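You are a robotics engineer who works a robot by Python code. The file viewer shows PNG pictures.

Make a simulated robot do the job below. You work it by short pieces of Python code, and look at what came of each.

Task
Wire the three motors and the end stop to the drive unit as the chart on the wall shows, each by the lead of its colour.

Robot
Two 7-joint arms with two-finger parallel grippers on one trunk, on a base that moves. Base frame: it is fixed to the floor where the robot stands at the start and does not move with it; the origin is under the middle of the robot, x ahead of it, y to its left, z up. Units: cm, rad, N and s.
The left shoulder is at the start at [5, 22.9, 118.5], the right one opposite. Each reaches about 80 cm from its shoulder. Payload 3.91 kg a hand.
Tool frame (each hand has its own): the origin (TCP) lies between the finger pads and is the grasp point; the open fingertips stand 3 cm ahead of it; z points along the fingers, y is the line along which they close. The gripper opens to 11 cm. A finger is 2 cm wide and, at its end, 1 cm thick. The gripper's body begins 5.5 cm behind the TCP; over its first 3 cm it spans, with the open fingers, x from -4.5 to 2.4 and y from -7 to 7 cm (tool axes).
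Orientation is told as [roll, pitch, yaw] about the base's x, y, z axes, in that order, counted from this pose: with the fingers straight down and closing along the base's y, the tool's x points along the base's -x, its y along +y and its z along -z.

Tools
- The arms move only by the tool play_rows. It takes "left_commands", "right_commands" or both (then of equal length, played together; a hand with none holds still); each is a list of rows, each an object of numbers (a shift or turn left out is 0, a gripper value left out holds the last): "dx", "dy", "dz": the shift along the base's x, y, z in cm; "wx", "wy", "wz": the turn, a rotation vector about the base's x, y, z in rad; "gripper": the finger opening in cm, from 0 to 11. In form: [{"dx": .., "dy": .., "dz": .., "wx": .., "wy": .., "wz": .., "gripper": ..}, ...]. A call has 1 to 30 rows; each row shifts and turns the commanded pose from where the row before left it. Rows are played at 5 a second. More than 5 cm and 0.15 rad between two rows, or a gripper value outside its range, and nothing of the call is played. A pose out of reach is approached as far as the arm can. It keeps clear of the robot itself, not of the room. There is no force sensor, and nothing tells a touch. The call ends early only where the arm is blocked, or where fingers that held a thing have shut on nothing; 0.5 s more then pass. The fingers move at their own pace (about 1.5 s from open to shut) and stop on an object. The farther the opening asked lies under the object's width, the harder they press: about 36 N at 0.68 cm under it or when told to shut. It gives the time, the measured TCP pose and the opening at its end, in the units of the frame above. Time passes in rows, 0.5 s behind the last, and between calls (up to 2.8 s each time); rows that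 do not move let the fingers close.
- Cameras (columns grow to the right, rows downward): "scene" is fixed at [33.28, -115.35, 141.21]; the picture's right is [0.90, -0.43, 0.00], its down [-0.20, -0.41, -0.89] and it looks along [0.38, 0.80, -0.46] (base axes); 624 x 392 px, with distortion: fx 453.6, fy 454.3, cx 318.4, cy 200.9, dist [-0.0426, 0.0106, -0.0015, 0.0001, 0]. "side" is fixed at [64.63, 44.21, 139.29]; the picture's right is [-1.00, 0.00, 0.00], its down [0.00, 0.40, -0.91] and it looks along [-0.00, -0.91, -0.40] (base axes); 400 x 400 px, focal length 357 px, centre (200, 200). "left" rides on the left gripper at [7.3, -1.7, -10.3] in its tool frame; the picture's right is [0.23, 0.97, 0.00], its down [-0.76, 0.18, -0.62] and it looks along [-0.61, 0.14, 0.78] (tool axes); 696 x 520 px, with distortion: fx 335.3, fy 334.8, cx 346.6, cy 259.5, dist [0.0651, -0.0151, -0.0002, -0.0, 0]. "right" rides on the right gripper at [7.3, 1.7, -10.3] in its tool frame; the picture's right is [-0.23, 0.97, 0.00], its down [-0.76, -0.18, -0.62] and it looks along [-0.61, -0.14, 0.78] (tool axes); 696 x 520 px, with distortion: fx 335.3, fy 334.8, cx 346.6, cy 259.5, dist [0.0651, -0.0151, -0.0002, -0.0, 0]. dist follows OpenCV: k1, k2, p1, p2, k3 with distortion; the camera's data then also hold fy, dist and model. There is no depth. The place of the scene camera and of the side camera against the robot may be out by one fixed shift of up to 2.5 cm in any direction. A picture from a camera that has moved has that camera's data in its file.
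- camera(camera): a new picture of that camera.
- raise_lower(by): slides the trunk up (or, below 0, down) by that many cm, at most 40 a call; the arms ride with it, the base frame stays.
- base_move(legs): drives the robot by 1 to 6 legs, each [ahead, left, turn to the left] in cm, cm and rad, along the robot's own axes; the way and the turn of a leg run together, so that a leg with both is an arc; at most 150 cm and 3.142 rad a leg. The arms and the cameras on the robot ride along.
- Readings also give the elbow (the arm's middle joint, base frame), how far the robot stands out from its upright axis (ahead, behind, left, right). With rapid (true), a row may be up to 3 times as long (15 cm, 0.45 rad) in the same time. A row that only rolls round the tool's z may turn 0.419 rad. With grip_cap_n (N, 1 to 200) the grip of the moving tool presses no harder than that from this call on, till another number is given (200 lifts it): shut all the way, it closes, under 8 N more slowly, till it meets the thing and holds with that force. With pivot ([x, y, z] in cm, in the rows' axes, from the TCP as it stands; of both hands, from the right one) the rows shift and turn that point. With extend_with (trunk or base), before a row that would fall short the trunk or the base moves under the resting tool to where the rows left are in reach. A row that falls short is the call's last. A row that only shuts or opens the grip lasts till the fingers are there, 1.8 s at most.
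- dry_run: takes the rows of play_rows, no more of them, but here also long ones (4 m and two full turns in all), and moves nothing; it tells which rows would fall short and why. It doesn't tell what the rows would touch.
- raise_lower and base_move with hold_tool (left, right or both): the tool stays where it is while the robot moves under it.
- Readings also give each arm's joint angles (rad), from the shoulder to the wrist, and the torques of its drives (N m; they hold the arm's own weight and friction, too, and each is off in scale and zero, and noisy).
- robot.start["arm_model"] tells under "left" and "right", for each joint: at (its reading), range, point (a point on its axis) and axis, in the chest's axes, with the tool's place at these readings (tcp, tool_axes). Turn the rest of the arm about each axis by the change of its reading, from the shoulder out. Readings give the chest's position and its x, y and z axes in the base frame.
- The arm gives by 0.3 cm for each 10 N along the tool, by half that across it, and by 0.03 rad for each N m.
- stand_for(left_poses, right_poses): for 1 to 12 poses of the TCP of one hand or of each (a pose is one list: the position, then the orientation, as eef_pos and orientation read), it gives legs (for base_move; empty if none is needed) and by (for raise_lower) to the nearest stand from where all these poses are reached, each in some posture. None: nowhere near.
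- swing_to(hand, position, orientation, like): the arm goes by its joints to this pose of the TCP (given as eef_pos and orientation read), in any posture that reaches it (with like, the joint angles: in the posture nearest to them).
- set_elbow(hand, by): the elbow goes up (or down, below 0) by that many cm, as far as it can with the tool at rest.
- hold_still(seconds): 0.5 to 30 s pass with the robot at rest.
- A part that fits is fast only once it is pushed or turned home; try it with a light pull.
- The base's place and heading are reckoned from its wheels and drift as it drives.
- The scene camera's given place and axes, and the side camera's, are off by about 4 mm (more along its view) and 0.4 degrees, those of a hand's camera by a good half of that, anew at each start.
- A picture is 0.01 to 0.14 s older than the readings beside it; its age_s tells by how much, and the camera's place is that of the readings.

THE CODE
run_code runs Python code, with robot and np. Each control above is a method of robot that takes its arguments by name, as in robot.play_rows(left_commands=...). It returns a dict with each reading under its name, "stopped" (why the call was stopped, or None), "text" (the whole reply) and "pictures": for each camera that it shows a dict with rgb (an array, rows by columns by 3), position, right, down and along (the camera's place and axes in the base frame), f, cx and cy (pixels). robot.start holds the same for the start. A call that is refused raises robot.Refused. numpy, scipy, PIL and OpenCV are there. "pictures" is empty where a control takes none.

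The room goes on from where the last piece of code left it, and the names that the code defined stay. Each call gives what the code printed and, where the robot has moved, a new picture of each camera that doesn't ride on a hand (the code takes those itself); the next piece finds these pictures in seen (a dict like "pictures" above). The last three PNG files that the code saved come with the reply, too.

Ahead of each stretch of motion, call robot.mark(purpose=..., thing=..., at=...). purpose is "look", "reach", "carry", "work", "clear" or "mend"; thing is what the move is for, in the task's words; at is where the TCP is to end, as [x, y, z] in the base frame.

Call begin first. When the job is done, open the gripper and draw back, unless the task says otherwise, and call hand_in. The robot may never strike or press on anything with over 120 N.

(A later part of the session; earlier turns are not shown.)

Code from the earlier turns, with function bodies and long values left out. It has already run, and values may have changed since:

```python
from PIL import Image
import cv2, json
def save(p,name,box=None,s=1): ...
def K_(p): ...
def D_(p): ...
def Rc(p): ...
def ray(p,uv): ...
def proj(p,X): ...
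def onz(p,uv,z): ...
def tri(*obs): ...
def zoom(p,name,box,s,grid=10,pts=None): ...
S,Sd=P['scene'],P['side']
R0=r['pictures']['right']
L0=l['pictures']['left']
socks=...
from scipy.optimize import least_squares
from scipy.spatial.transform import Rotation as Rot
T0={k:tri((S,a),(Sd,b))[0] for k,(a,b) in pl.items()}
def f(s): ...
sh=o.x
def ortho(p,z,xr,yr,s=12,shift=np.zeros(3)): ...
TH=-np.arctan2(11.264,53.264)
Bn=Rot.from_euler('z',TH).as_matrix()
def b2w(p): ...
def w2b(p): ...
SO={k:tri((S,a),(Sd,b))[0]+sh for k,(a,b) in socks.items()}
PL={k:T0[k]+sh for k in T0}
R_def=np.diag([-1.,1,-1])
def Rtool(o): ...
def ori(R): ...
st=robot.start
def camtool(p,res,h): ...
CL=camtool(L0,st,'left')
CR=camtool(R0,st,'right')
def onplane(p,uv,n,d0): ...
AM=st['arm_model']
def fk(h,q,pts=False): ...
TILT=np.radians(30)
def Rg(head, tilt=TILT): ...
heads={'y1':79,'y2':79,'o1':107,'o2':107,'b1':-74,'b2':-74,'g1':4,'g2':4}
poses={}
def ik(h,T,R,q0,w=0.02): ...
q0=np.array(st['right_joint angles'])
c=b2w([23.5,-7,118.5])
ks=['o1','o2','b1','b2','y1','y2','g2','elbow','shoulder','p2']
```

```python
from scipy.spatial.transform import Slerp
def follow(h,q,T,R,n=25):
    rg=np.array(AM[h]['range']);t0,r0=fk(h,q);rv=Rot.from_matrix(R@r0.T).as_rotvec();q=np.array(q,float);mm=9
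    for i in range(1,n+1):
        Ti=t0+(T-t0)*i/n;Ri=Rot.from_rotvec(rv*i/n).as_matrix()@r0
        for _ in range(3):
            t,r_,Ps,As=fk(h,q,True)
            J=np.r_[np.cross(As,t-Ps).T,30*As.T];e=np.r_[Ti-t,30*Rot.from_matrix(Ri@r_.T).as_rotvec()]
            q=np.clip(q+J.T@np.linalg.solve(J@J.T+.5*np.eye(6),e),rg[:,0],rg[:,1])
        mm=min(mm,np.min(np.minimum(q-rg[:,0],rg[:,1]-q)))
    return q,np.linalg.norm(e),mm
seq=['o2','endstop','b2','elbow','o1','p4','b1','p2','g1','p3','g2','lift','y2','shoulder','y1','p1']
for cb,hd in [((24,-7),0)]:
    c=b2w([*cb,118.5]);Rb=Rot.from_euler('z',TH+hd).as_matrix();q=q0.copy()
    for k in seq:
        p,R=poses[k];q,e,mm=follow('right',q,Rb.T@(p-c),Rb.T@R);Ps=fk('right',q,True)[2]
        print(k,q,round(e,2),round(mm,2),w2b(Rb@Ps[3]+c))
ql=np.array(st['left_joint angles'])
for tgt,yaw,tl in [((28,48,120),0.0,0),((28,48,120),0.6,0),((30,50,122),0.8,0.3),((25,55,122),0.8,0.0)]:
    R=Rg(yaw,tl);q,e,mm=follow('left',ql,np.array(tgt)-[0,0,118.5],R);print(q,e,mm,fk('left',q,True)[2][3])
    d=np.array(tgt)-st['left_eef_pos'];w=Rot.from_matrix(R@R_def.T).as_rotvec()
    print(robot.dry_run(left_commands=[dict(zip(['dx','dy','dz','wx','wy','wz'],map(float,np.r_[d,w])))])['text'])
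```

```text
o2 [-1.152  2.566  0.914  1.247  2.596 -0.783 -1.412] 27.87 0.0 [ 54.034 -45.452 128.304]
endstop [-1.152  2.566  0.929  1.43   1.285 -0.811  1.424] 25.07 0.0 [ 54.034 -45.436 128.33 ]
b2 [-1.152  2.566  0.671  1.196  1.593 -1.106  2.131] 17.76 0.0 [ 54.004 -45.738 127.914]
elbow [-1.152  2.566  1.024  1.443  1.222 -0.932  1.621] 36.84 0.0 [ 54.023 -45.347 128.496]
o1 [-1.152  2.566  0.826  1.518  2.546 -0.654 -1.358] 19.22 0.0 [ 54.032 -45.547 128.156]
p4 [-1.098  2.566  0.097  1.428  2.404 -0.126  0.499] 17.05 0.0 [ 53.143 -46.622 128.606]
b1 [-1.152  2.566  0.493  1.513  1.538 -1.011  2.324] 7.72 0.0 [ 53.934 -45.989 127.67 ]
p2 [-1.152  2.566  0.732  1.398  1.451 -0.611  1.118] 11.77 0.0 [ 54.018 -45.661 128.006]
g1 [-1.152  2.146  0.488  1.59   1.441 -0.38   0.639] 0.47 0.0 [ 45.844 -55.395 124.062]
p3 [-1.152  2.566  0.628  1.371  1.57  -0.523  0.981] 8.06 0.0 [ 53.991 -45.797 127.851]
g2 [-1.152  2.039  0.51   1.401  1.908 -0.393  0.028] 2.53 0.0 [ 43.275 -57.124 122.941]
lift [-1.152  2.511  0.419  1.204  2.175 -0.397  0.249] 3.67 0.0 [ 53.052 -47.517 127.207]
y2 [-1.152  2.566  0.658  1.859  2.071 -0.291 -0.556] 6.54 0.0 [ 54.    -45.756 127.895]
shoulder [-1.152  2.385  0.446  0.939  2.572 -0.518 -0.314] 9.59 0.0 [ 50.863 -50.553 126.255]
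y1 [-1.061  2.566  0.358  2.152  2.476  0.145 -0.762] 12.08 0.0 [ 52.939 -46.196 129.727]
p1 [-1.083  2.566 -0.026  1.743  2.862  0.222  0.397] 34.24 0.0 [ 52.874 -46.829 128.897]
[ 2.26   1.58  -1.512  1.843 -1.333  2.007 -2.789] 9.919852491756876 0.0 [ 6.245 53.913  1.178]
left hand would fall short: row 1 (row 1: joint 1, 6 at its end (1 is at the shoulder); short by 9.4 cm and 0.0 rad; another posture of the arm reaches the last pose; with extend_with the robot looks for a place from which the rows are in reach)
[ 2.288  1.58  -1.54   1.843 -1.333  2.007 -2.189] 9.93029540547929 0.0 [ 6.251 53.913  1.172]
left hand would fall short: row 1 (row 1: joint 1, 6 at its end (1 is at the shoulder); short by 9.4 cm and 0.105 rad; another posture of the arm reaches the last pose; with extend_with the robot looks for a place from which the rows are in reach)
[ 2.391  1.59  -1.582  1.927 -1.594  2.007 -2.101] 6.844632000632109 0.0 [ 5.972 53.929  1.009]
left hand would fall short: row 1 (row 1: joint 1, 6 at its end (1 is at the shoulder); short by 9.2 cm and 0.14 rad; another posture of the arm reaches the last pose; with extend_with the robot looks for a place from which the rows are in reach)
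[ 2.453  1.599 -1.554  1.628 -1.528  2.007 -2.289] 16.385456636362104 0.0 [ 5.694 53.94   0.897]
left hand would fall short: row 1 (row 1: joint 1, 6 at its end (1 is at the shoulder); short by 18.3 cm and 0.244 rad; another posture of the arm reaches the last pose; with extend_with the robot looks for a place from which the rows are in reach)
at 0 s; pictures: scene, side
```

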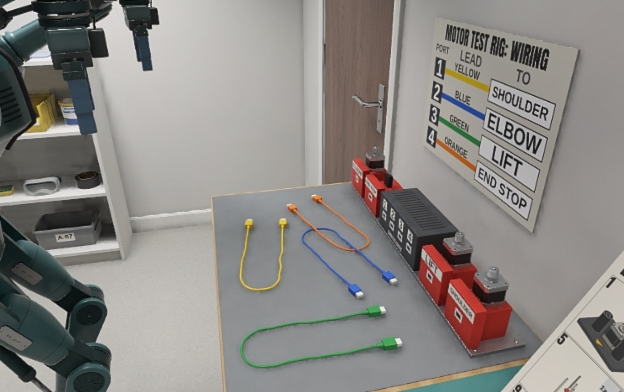

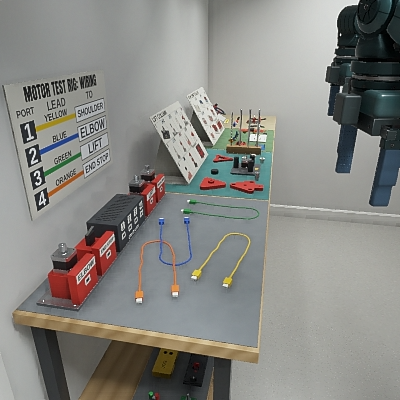

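```python
for cb,hd,qs in [((24,-7),0,[1.4,0.4,-1.0,1.1,0.9,-1.4,0]),((24,-4),0,[1.4,0.4,-1.0,1.1,0.9,-1.4,0]),((21,-9),0.208,[1.4,0.4,-1.0,1.1,0.9,-1.4,0])]:
    c=b2w([*cb,118.5]);Rb=Rot.from_euler('z',TH+hd).as_matrix();q=np.array(qs);print(cb,hd)
    for k in seq:
        p,R=poses[k];q,e,mm=follow('right',q,Rb.T@(p-c),Rb.T@R);Ps=fk('right',q,True)[2]
        print(k,q,round(e,2),round(mm,2),w2b(Rb@Ps[3]+c))
for tgt,yaw,tl in [((28,48,108),0.8,0),((25,48,110),0.8,0.3),((22,46,108),0.8,0.0)]:
    R=Rg(yaw,tl);q,e,mm=follow('left',ql,np.array(tgt)-[0,0,118.5],R);print(q,e,mm,fk('left',q,True)[2][3])
    d=np.array(tgt)-st['left_eef_pos'];w=Rot.from_matrix(R@R_def.T).as_rotvec()
    print(robot.dry_run(left_commands=[dict(zip(['dx','dy','dz','wx','wy','wz'],map(float,np.r_[d,w])))])['text'])
```

```text
(24, -7) 0
o2 [ 1.112  0.09  -1.065  0.85   1.431 -1.411 -1.268] 0.0 0.49 [ 57.239 -30.94  105.611]
endstop [ 1.078  0.176 -1.051  1.183  0.573 -1.375  0.831] 0.0 0.52 [ 56.624 -33.629 104.801]
b2 [ 0.989  0.38  -0.857  1.046  0.353 -1.723  1.666] 0.0 0.28 [ 54.227 -40.    103.459]
elbow [ 1.156 -0.141 -1.093  0.847  0.51  -1.318  0.889] 0.0 0.26 [ 57.219 -23.782 107.059]
o1 [ 0.993  0.374 -1.116  1.382  1.45  -1.382 -1.034] 0.0 0.31 [ 54.184 -39.558 103.102]
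p4 [ 0.988  0.68  -0.915  1.328  0.834 -1.23   0.494] 0.0 0.65 [ 50.633 -48.143 105.699]
b1 [ 0.813  0.616 -0.84   1.493  0.435 -1.858  1.781] 0.0 0.15 [ 48.918 -46.592 101.491]
p2 [ 1.026  0.518 -0.99   1.347  0.726 -1.303  0.67 ] 0.0 0.17 [ 53.307 -43.78  105.04 ]
g1 [ 0.703  1.132 -0.86   1.59   1.07  -0.974  0.336] 0.0 0.71 [ 39.393 -57.309 108.235]
p3 [ 1.01   0.607 -0.961  1.347  0.782 -1.264  0.59 ] 0.0 0.74 [ 51.962 -46.219 105.421]
g2 [ 0.68   1.193 -0.811  1.398  1.276 -0.908  0.044] 0.0 0.75 [ 38.099 -58.174 109.421]
lift [ 0.996  0.809 -0.885  1.198  0.993 -1.138  0.261] 0.0 0.87 [ 48.57  -51.267 107.314]
y2 [ 0.839  0.712 -1.088  1.846  1.261 -1.19  -0.436] 0.0 0.67 [ 47.94  -48.812 102.743]
shoulder [ 1.052  0.854 -0.857  0.893  1.172 -1.068 -0.097] 0.0 0.67 [ 48.328 -52.264 108.964]
y1 [ 0.742  0.783 -1.123  2.129  1.109 -1.186 -0.218] 0.0 0.38 [ 45.344 -50.486 101.954]
p1 [ 1.008  0.399 -0.951  1.322  0.634 -1.359  0.702] 0.0 0.4 [ 54.306 -40.445 103.904]
(24, -4) 0
o2 [ 1.095  0.169 -1.055  0.916  1.447 -1.431 -1.282] 0.0 0.57 [ 56.875 -30.392 105.255]
endstop [ 1.058  0.251 -1.027  1.239  0.591 -1.375  0.799] 0.0 0.59 [ 56.037 -32.939 104.459]
b2 [ 0.981  0.431 -0.836  1.045  0.362 -1.692  1.622] 0.0 0.32 [ 53.659 -38.501 103.6  ]
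elbow [ 1.127 -0.044 -1.081  0.968  0.519 -1.349  0.879] 0.0 0.31 [ 57.299 -23.773 106.089]
o1 [ 0.981  0.448 -1.101  1.416  1.478 -1.393 -1.072] 0.0 0.4 [ 53.35  -38.729 103.276]
p4 [ 0.99   0.729 -0.912  1.3    0.884 -1.196  0.433] 0.0 0.64 [ 49.878 -46.362 106.253]
b1 [ 0.818  0.685 -0.847  1.485  0.477 -1.806  1.755] 0.0 0.2 [ 48.104 -45.35  102.398]
p2 [ 1.023  0.582 -0.985  1.352  0.77  -1.273  0.626] 0.0 0.22 [ 52.459 -42.535 105.466]
g1 [ 0.707  1.164 -0.862  1.523  1.15  -0.936  0.237] 0.0 0.74 [ 38.863 -54.759 108.947]
p3 [ 1.009  0.664 -0.957  1.336  0.83  -1.23   0.538] 0.0 0.78 [ 51.127 -44.709 105.935]
g2 [ 0.695  1.197 -0.809  1.3    1.356 -0.9   -0.081] 0.0 0.79 [ 38.163 -55.225 109.646]
lift [ 1.009  0.837 -0.888  1.133  1.05  -1.109  0.175] 0.0 0.9 [ 48.22  -48.871 107.892]
y2 [ 0.822  0.791 -1.063  1.857  1.316 -1.176 -0.505] 0.0 0.66 [ 46.527 -47.71  103.52 ]
shoulder [ 1.096  0.839 -0.862  0.751  1.226 -1.054 -0.229] 0.0 0.66 [ 49.025 -48.937 109.668]
y1 [ 0.717  0.88  -1.089  2.146  1.17  -1.152 -0.293] 0.0 0.37 [ 43.571 -49.652 103.181]
p1 [ 1.     0.468 -0.941  1.342  0.674 -1.336  0.665] 0.0 0.38 [ 53.533 -39.431 104.155]
(21, -9) 0.208
o2 [ 1.069  0.317 -1.     0.969  1.444 -1.392 -1.193] 0.0 0.62 [ 58.504 -32.73  105.024]
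endstop [ 1.035  0.383 -0.97   1.267  0.575 -1.408  0.885] 0.0 0.6 [ 57.965 -34.871 104.474]
b2 [ 0.897  0.596 -0.755  1.155  0.398 -1.764  1.722] 0.0 0.24 [ 55.064 -41.84  103.147]
elbow [ 1.135  0.075 -1.03   0.948  0.506 -1.366  0.942] 0.0 0.25 [ 58.702 -25.065 106.338]
o1 [ 0.942  0.579 -1.042  1.457  1.47  -1.339 -0.977] 0.0 0.52 [ 55.682 -40.941 103.503]
p4 [ 0.888  0.918 -0.846  1.419  0.877 -1.206  0.586] 0.0 0.69 [ 51.521 -50.205 106.9  ]
b1 [ 0.725  0.842 -0.776  1.572  0.552 -1.848  1.897] 0.0 0.16 [ 50.312 -48.9   103.212]
p2 [ 0.959  0.744 -0.927  1.434  0.757 -1.301  0.752] 0.0 0.18 [ 54.521 -45.577 105.76 ]
g1 [ 0.541  1.41  -0.856  1.666  1.148 -0.8    0.494] 0.0 0.71 [ 41.231 -59.158 113.648]
p3 [ 0.926  0.838 -0.892  1.436  0.817 -1.252  0.676] 0.0 0.75 [ 53.02  -48.127 106.344]
g2 [ 0.478  1.492 -0.845  1.481  1.447 -0.682  0.156] 0.0 0.77 [ 39.9   -59.873 115.607]
lift [ 0.858  1.065 -0.813  1.301  1.056 -1.091  0.356] 0.0 0.92 [ 49.018 -53.474 108.877]
y2 [ 0.756  0.91  -1.002  1.908  1.271 -1.116 -0.361] 0.0 0.61 [ 49.884 -50.261 104.426]
shoulder [ 0.875  1.127 -0.791  1.025  1.265 -1.015 -0.002] 0.0 0.61 [ 48.114 -54.668 110.228]
y1 [ 0.653  0.96  -1.028  2.18   1.093 -1.112 -0.122] 0.0 0.33 [ 47.86  -51.689 103.9  ]
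p1 [ 0.942  0.612 -0.869  1.407  0.654 -1.373  0.771] 0.0 0.35 [ 55.55  -42.043 104.111]
[ 1.827  1.799 -1.49   2.05  -1.466  1.891 -2.075] 0.00013970018094342998 0.09635803665258469 [ 0.061 53.544 -1.128]
every row is in reach
[ 1.955  1.971 -1.456  2.314 -1.644  1.886 -2.067] 0.00015748575113576818 0.06313849254846349 [-4.595 52.217 -3.632]
every row is in reach
[ 1.87   1.981 -1.453  2.251 -1.411  1.949 -2.049] 0.0001653756636664293 0.05497900888279772 [-5.151 52.113 -2.88 ]
every row is in reach
at 0 s; pictures: scene, side
```

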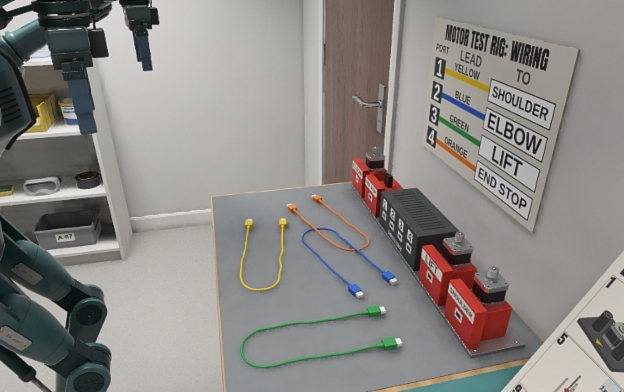

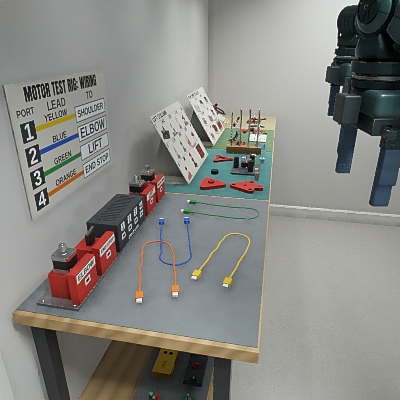

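```python
def L(a): return [float(x) for x in a]
def show(res,h='right'):
    print('stopped',res['stopped'],'t',res['time'],'pos(b)',w2b(res[h+'_eef_pos']),'ori',res[h+'_orientation'],'open',res[h+'_opening'])
    print('  q',res[h+'_joint angles'],'tq',res[h+'_joint torques'],'chest',res['chest position'])
disp=b2w([24,-6,0])-[0.16,0.1,0]
leg=Rot.from_euler('z',-TH/2).as_matrix()@disp/np.sinc(TH/2/np.pi)
robot.mark(purpose='reach',thing='orange lead',at=L(b2w([53,-49.5,123.2])))
res=robot.base_move(legs=[[float(leg[0]),float(leg[1]),float(TH)]]);print(res['text'])
def mkrows(path,grips=None):
    rows=[]
    for i in range(1,len(path)):
        d=path[i][0]-path[i-1][0];w=Rot.from_matrix(path[i][1]@path[i-1][1].T).as_rotvec()
        row=dict(zip(['dx','dy','dz','wx','wy','wz'],L(np.r_[d,w])))
        if grips is not None and grips[i-1] is not None: row['gripper']=float(grips[i-1])
        rows.append(row)
    return rows
def line(p0,R0_,p1,R1,n):
    rv=Rot.from_matrix(R1@R0_.T).as_rotvec();s=np.linspace(0,1,n+1);s=.5-.5*np.cos(np.pi*s)
    return [(p0+(p1-p0)*a,Rot.from_rotvec(rv*a).as_matrix()@R0_) for a in s]
if res['stopped'] is None:
    x,y,hd=res['robot x, y, heading'];Rb=Rot.from_euler('z',hd).as_matrix()
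    tg=Rb@np.array([25,46,109])+[x,y,0]
    rows=mkrows(line(np.array(res['left_eef_pos']),Rtool(res['left_orientation']),tg,Rb@Rg(0.8,0.3),18))
    t=robot.dry_run(left_commands=rows)['text'];print(t)
    if 'every row' in t:
        robot.mark(purpose='clear',thing='left hand, out of the right arm\'s way',at=L(tg))
        res=robot.play_rows(left_commands=rows);print(res['text'])
```

```text
time: 2.1
left_eef_pos: [62.0, -20.74, 122.63]
left_orientation: [0.0, 0.002, -0.209]
left_opening: 11.0
left_joint angles: [2.009, 0.157, -1.395, 1.381, -1.175, 1.874, -1.819]
left_joint torques: [13.08, 1.65, 5.43, -2.06, -0.05, -0.01, 0.01]
left_elbow: [58.62, 7.83, 131.81]
right_eef_pos: [40.92, -59.36, 123.27]
right_orientation: [0.0, 0.001, -0.208]
right_opening: 11.0
right_joint angles: [0.339, 1.92, 0.209, 1.862, 2.089, -1.977, 0.377]
right_joint torques: [3.62, 9.66, 5.29, -2.36, 0.08, 0.0, -0.07]
right_elbow: [14.06, -62.18, 129.68]
trunk travel left (down, up): [-40.5, 9.8]
robot x, y, heading: [21.09, -10.73, -0.206]
stands out: [46.2, 29.5, 32.1, 58.7]
chest position: [21.56, -10.73, 118.49]
chest axes: [[0.9785, -0.2063, -0.0004], [0.2063, 0.9785, 0.0002], [0.0003, -0.0003, 1.0]]
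every row is in reach
time: 6.1
left_eef_pos: [54.91, 29.16, 109.12]
left_orientation: [0.002, -0.304, 0.592]
left_opening: 11.0
left_joint angles: [1.862, 1.993, -1.419, 2.396, -1.634, 1.831, -1.995]
left_joint torques: [0.57, -2.85, 4.48, -0.84, -0.37, -0.17, 0.07]
left_elbow: [26.49, 41.35, 115.95]
right_eef_pos: [40.91, -59.37, 123.28]
right_orientation: [0.0, 0.001, -0.21]
right_opening: 11.0
right_joint angles: [0.346, 1.911, 0.202, 1.869, 2.082, -1.977, 0.382]
right_joint torques: [4.14, 9.11, 4.94, -2.12, 0.03, 0.06, -0.02]
right_elbow: [13.74, -62.45, 129.5]
left joints allow a turn about the tool's z of: [0.873, -4.887]
trunk travel left (down, up): [-40.5, 9.8]
robot x, y, heading: [21.14, -10.76, -0.206]
stands out: [33.6, 29.5, 58.0, 58.7]
chest position: [21.5, -10.8, 118.81]
chest axes: [[0.9784, -0.2065, 0.0001], [0.2065, 0.9784, 0.0], [-0.0001, 0.0, 1.0]]
at 6 s; pictures: scene, side
```

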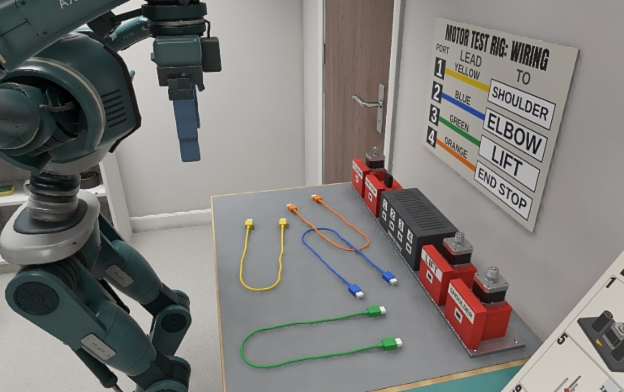

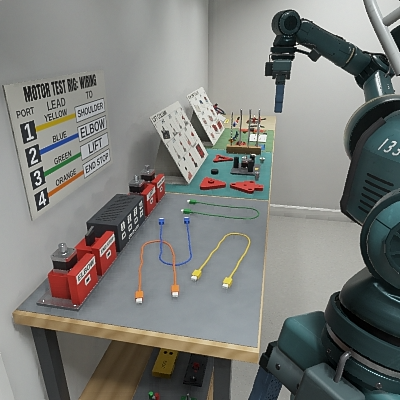

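```python
LOG={}
def snap(name,res_=None,fn='r.png',s=1.6):
    res_=res_ or res
    p=robot.camera(camera='right')['pictures']['right']
    p['tcp']=np.array(res_['right_eef_pos']);p['R']=Rtool(res_['right_orientation']);p['open']=res_['right_opening'];p['q']=np.array(res_['right_joint angles']);p['res']=res_
    LOG[name]=p
    if fn: save(p,fn,s=s)
    return p
p=snap('s0',fn='a.png');c_=camtool(p,res,'right');print(c_['position'],c_['right'],c_['along'])
def chest(res): return np.array(res['chest position']),np.array(res['chest axes']).T
c,Rb=chest(res)
W1=b2w([69,-26,104]);RW1=Rg(TH+np.radians(15))
q,e,mm=follow('right',np.array([1.1,0.6,-1.1,1.3,0.9,-1.3,0.3]),Rb.T@(W1-c),Rb.T@RW1);print(q,e,w2b(Rb@fk('right',q,True)[2][3]+c))
qa=np.array(res['right_joint angles'])
for a in np.linspace(0,1,6): print(w2b(Rb@fk('right',qa+(q-qa)*a)[0]+c))
robot.mark(purpose='reach',thing='orange lead',at=L(W1))
res=robot.swing_to(hand='right',position=L(W1),orientation=L(ori(RW1)),like=L(q));show(res);print(res['text'])
p=snap('s1');c_=camtool(p,res,'right');print(c_['position'],c_['right'],c_['along'])
```

```text
[  7.273   1.693 -10.243] [-0.227  0.974  0.002] [-0.609 -0.143  0.781]
[ 1.061  0.941 -0.916  2.187  1.064 -1.565  0.797] 1.4044753097063131e-05 [ 45.932 -53.12  110.335]
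[ 52.379 -49.64  123.326]
[ 55.308 -50.664 116.578]
[ 59.13  -48.409 110.561]
[ 63.312 -43.127 106.23 ]
[ 66.952 -35.388 104.076]
[ 68.996 -25.998 104.001]
stopped None t 8.5 pos(b) [ 69.088 -26.019 103.92 ] ori [-0.002, -0.525, 0.055] open 11.0
  q [1.052, 0.929, -0.892, 2.183, 1.063, -1.585, 0.787] tq [8.94, 3.14, 6.01, 0.86, -0.27, 0.44, -0.05] chest [21.48, -10.83, 118.47]
time: 8.5
left_eef_pos: [54.89, 29.15, 109.08]
left_orientation: [0.003, -0.303, 0.592]
left_opening: 11.0
left_joint angles: [1.876, 1.988, -1.417, 2.393, -1.627, 1.845, -1.993]
left_joint torques: [1.54, -3.83, 4.81, -1.43, -0.26, -0.08, 0.01]
left_elbow: [26.97, 41.04, 115.4]
right_eef_pos: [62.21, -39.75, 103.92]
right_orientation: [-0.002, -0.525, 0.055]
right_opening: 11.0
right_joint angles: [1.052, 0.929, -0.892, 2.183, 1.063, -1.585, 0.787]
right_joint torques: [8.94, 3.14, 6.01, 0.86, -0.27, 0.44, -0.05]
right_elbow: [34.44, -61.18, 109.62]
trunk travel left (down, up): [-40.5, 9.8]
robot x, y, heading: [21.13, -10.76, -0.206]
stands out: [49.7, 29.5, 58.1, 53.8]
chest position: [21.48, -10.83, 118.47]
chest axes: [[0.9784, -0.2065, 0.0], [0.2065, 0.9784, 0.0], [0.0, 0.0, 1.0]]
[  7.243   1.684 -10.451] [-0.226  0.974 -0.002] [-0.608 -0.14   0.781]
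at 8 s; pictures: scene, side, a.png, r.png
```

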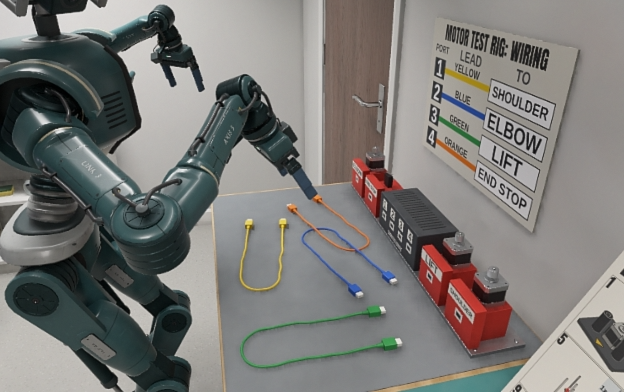

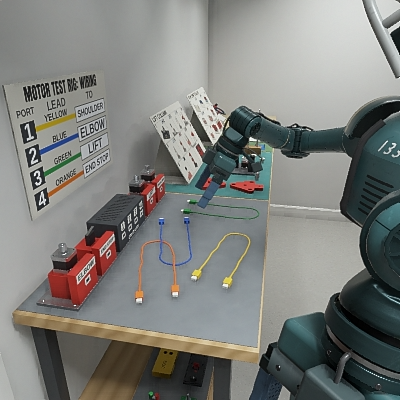

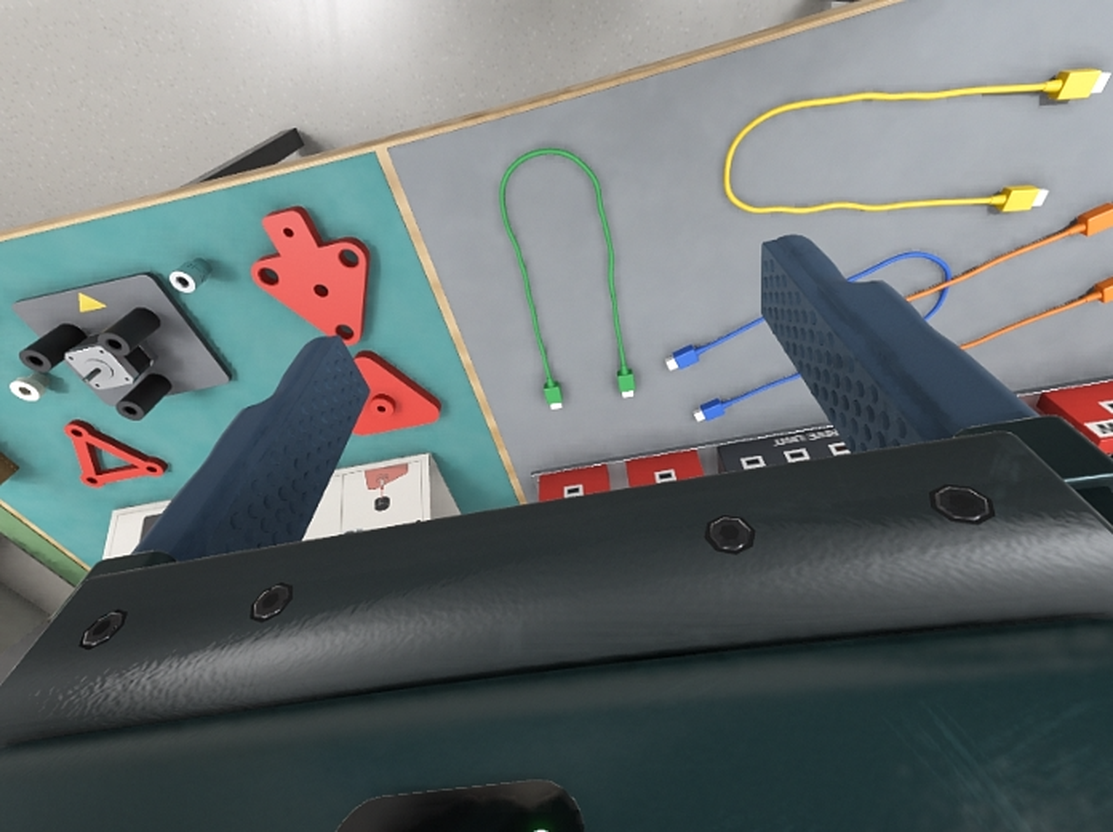

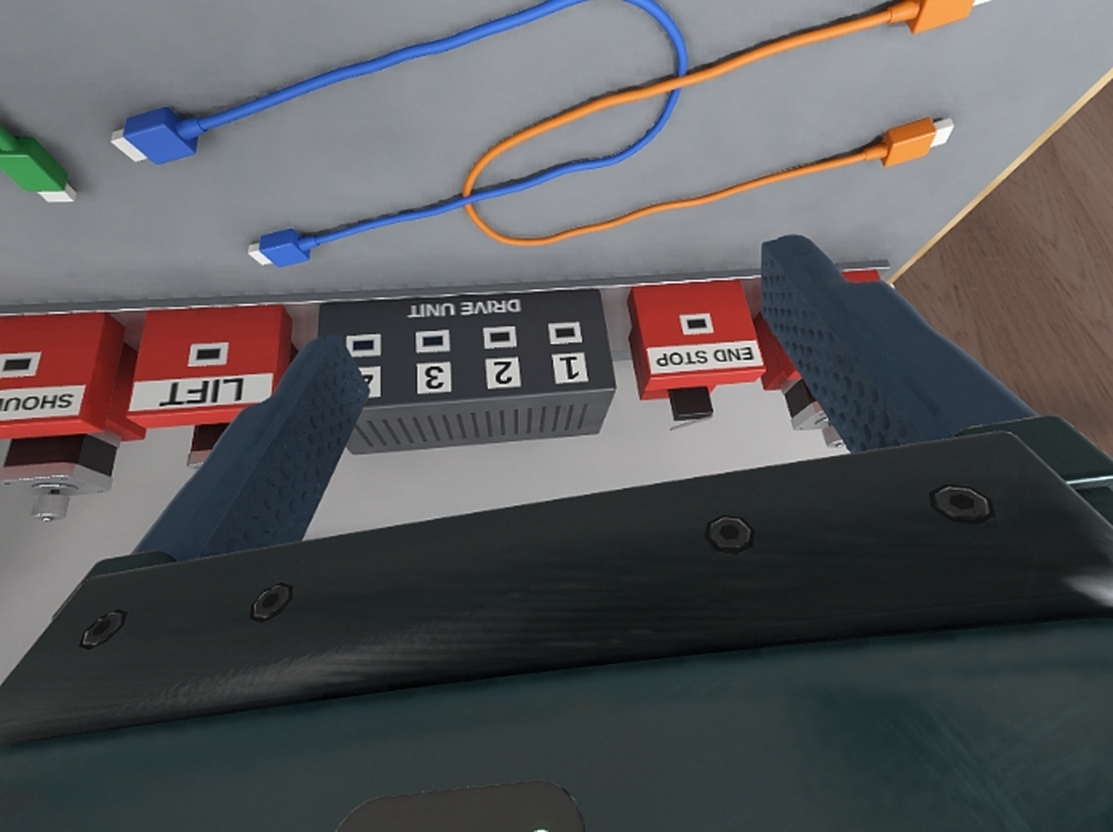

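```python
p=LOG['s1']
zoom(p,'a.png',(200,180,480,260),5,pts=proj(p,list(SO.values())))
zoom(p,'b.png',(0,50,220,250),6,pts=proj(p,list(SO.values())+list(PL.values())))
zoom(p,'c.png',(520,50,620,120),10,pts=proj(p,list(PL.values())))
def fkw(res):
    c,Rb=chest(res);T,R=fk('right',np.array(res['right_joint angles']));return Rb@T+c,Rb@R
def chest(res):
    A=np.array(res['chest axes']).T;u,s,vt=np.linalg.svd(A);return np.array(res['chest position']),u@vt
for k,p in LOG.items():
    T,R=fkw(p['res']);print(k,T-p['tcp'],Rot.from_matrix(R@p['R'].T).as_rotvec(),R.T@(p['position']-T))
```

```text
s0 [ 0.066 -0.036  0.046] [-0.001 -0.002  0.   ] [  7.327   1.709 -10.211]
s1 [-0.006 -0.011  0.069] [-0.001  0.001  0.001] [  7.277   1.7   -10.383]
at 8 s; pictures: a.png, b.png, c.png
```

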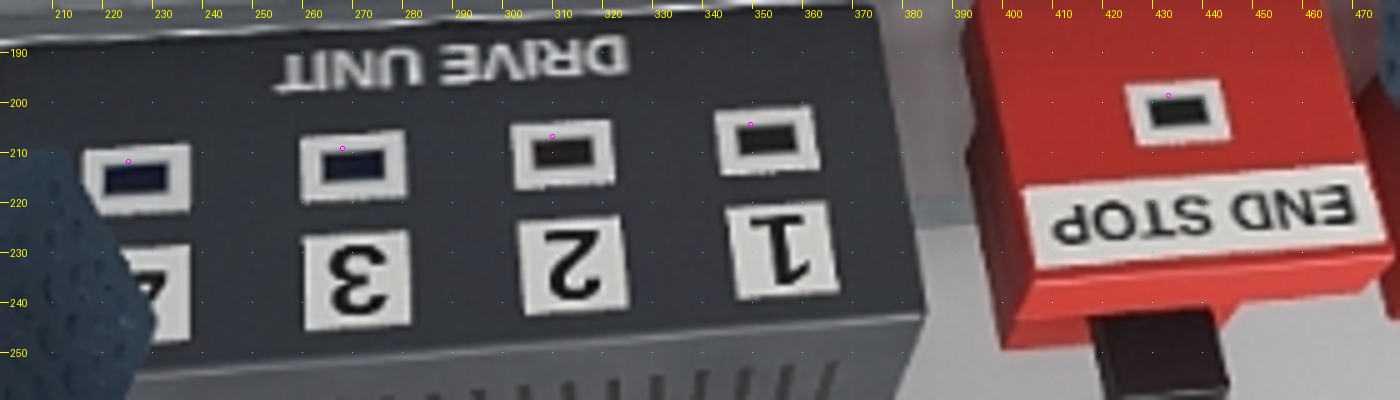

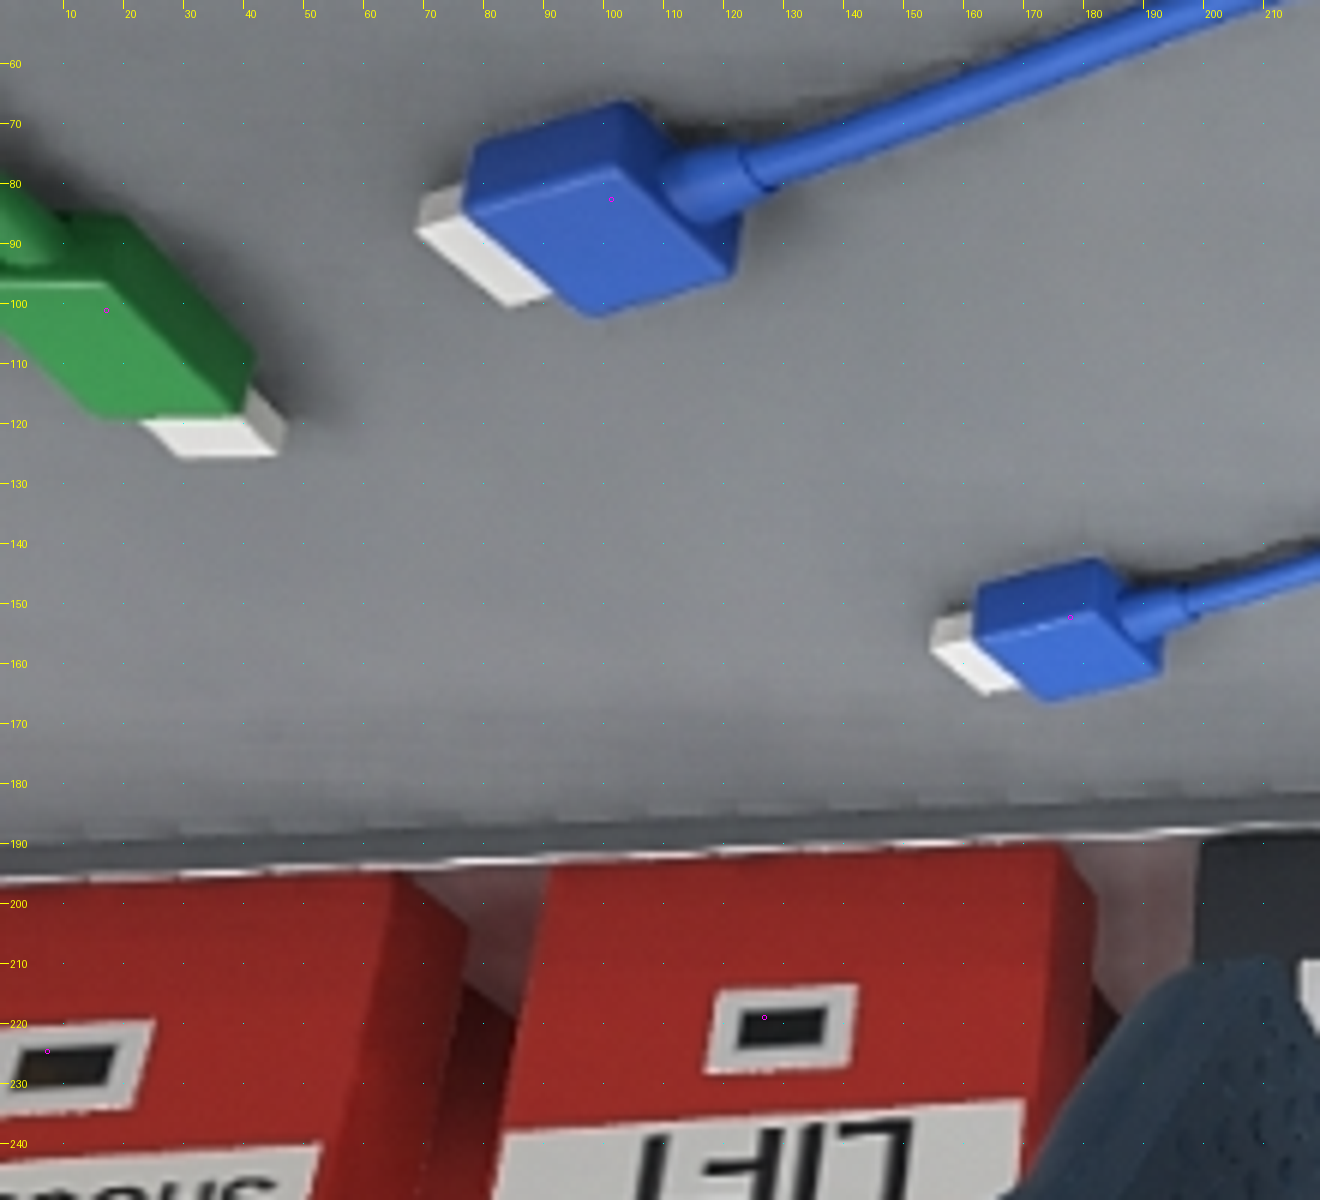

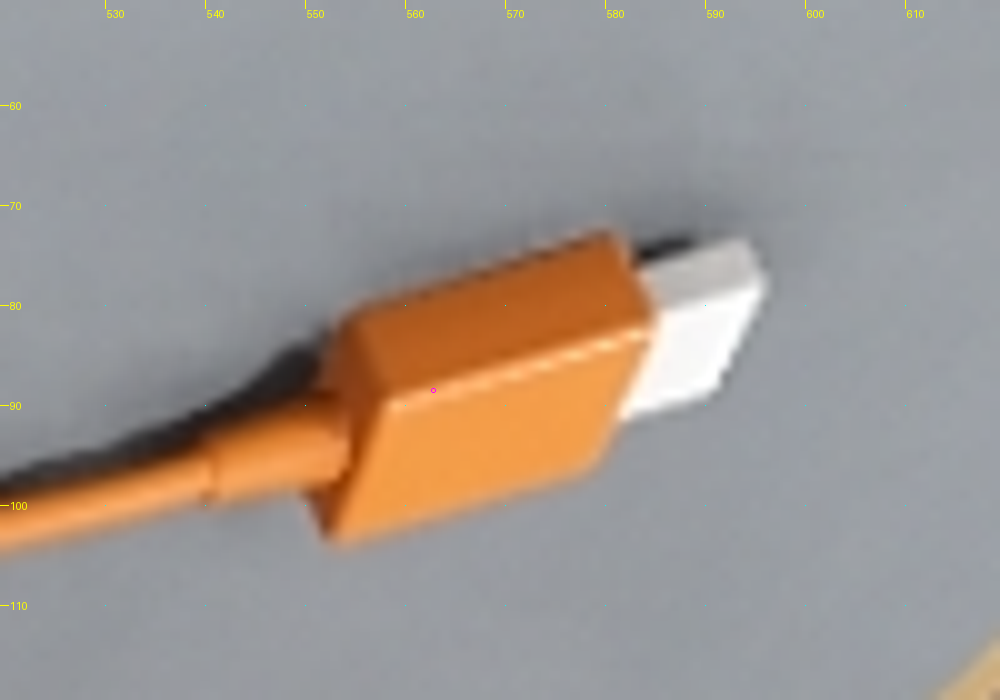

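```python
from scipy.interpolate import BSpline
CMD=[W1.copy(),RW1.copy()]
def smooth_path(ways,v=3.0,w=0.12,nmin=3,rad=3.0):
    # ways: list of (pos,R); corners rounded, eased timing
    Ps=[np.array(a[0],float) for a in ways];Rs=Rot.from_matrix(np.array([a[1] for a in ways]))
    seg=[max(np.linalg.norm(Ps[i+1]-Ps[i])/v,(Rs[i+1]*Rs[i].inv()).magnitude()/w,1e-3) for i in range(len(Ps)-1)]
    T=np.r_[0,np.cumsum(seg)];sl=Slerp(T,Rs);Pa=np.array(Ps)
    def lin(t): return np.array([np.interp(t,T,Pa[:,j]) for j in range(3)])
    def pos(t):
        for i in range(1,len(T)-1):
            r_=min(rad/v,seg[i-1]*.45,seg[i]*.45)
            if abs(t-T[i])<r_:
                a=(t-T[i]+r_)/(2*r_);return (1-a)**2*lin(T[i]-r_)+2*a*(1-a)*Pa[i]+a*a*lin(T[i]+r_)
        return lin(t)
    n=nmin
    while True:
        sp=np.array([min(1,(i+1)/3,(n-i)/4) for i in range(n)])
        if sp.sum()>=T[-1]:break
        n+=1
    ts=np.minimum(np.r_[0,np.cumsum(sp)]/sp.sum()*T[-1],T[-1])
    return [(pos(t),sl(t).as_matrix()) for t in ts]
def go(ways,grip=None,gat=0,v=3.0,w=0.13,nmin=2,dry=True,quiet=False,rad=3.0,**kw):
    global res
    path=smooth_path([tuple(CMD)]+list(ways),v,w,nmin,rad)
    g=[None]*(len(path)-1)
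    if grip is not None: g[min(gat,len(g)-1)]=grip
    rows=mkrows(path,g)
    if dry:
        pp=path if len(rows)<=30 else path[::2]+[path[-1]]
        t=robot.dry_run(right_commands=mkrows(pp))['text']
        if 'every row' not in t: raise RuntimeError(t)
    for i in range(0,len(rows),30):
        res=robot.play_rows(right_commands=rows[i:i+30],**kw)
        if res['stopped']:
            print(res['text']);CMD[:]=[np.array(res['right_eef_pos']),Rtool(res['right_orientation'])];raise RuntimeError('stopped')
    CMD[:]=[path[-1][0].copy(),path[-1][1].copy()]
    if not quiet:
        show(res);print('  rows',len(rows),'err(b)',w2b(np.array(res['right_eef_pos'])-CMD[0]),'fk err',w2b(fkw(res)[0]-CMD[0]),'rot',w2b(Rot.from_matrix(Rtool(res['right_orientation'])@CMD[1].T).as_rotvec()))
    return res
def tp(tip_b,head_deg,tilt=TILT):
    # pose from fingertip centre in bench axes and heading in bench degrees
    R=Rg(TH+np.radians(head_deg),tilt);return (b2w(tip_b)-3*R[:,2],R)
def hv(h): return np.array([np.cos(np.radians(h)),np.sin(np.radians(h)),0])
p=LOG['s1']
cs=np.array([w2b(onz(p,uv,86.1)) for uv in [(558,90),(585.5,82),(579,96.5),(552.3,104.5)]]);print(cs,cs.mean(0))
c=cs.mean(0);c[2]=85.6
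tg=tp(c+[0,0,4]-1.0*hv(107),107)
robot.mark(purpose='reach',thing='orange lead',at=L(tp(c,107)[0]))
go([tg],grip=4.5)
p=snap('s2')
```

```text
[[79.07  -4.359 86.1  ]
 [78.395 -2.333 86.1  ]
 [79.931 -1.756 86.1  ]
 [80.676 -3.794 86.1  ]] [79.518 -3.06  86.1  ]
stopped None t 11.8 pos(b) [80.269 -5.328 92.22 ] ori [0.004, -0.524, 1.661] open 4.55
  q [1.204, 0.099, -1.082, 0.817, 1.503, -1.464, -1.272] tq [14.46, -0.25, 4.13, 2.97, 0.45, 0.24, 0.02] chest [21.49, -10.82, 118.47]
  rows 15 err(b) [0.02  0.123 0.022] fk err [0.009 0.077 0.085] rot [-0.001  0.003  0.004]
at 12 s; pictures: scene, side, r.png
```

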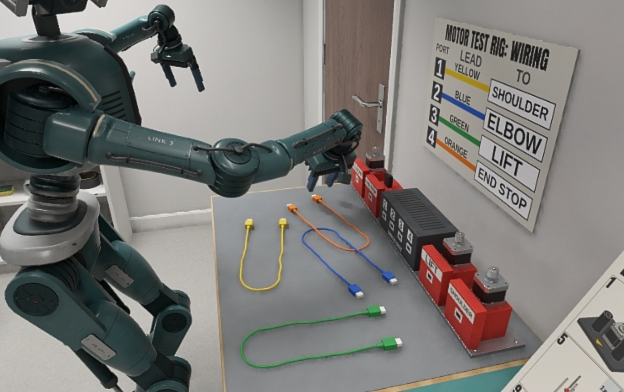

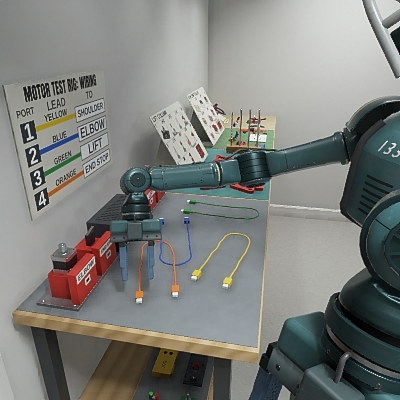

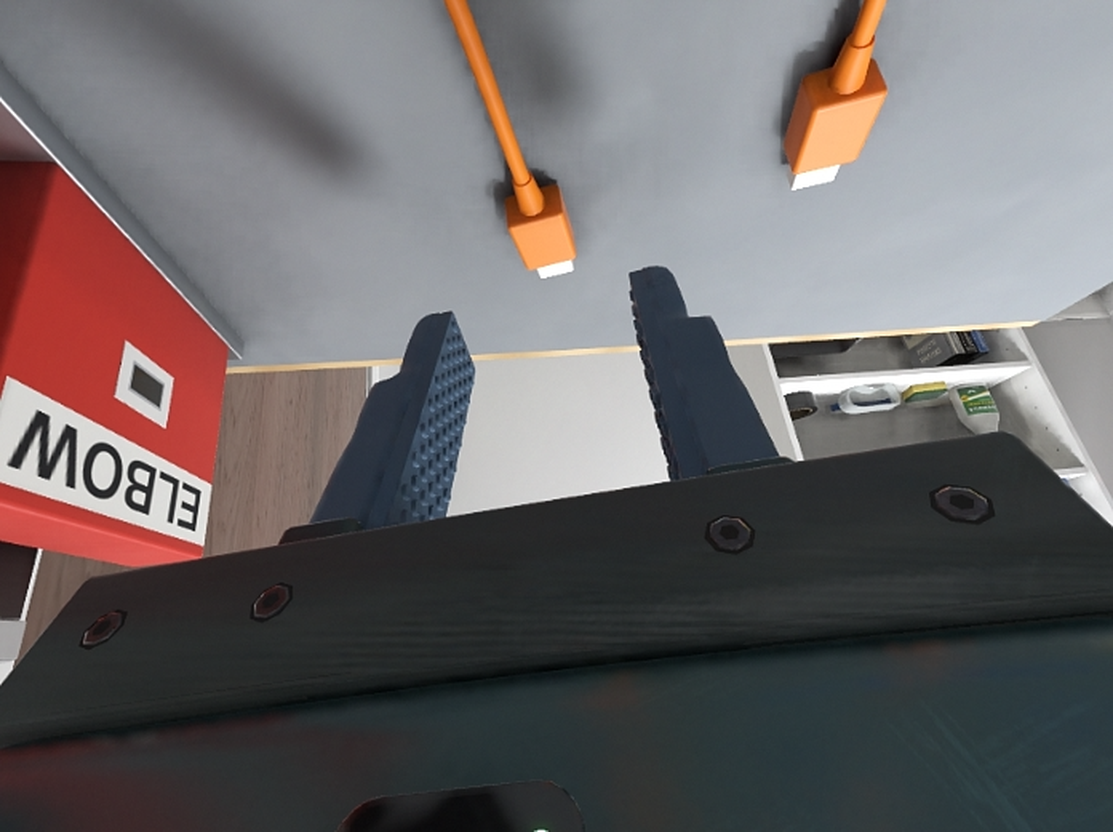

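```python
p=LOG['s2']
zoom(p,'a.png',(240,95,440,255),6)
A=Image.new('RGB',(1300,800))
zoom(p,'t.png',(480,25,560,125),8);A.paste(Image.open('t.png'),(0,0))
zoom(p,'t.png',(50,190,130,290),8);A.paste(Image.open('t.png'),(650,0));A.save('b.png')
p=LOG['s0']
A=Image.new('RGB',(1400,1150))
zoom(p,'t.png',(330,205,560,320),6);A.paste(Image.open('t.png'),(0,0))
zoom(p,'t.png',(615,35,696,145),4);A.paste(Image.open('t.png'),(0,700))
zoom(p,'t.png',(185,200,245,255),8);A.paste(Image.open('t.png'),(340,700))
zoom(LOG['s1'],'t.png',(460,140,520,200),7.5);A.paste(Image.open('t.png'),(850,700));A.save('c.png')
```

```text
at 12 s; pictures: b.png, t.png, c.png
```

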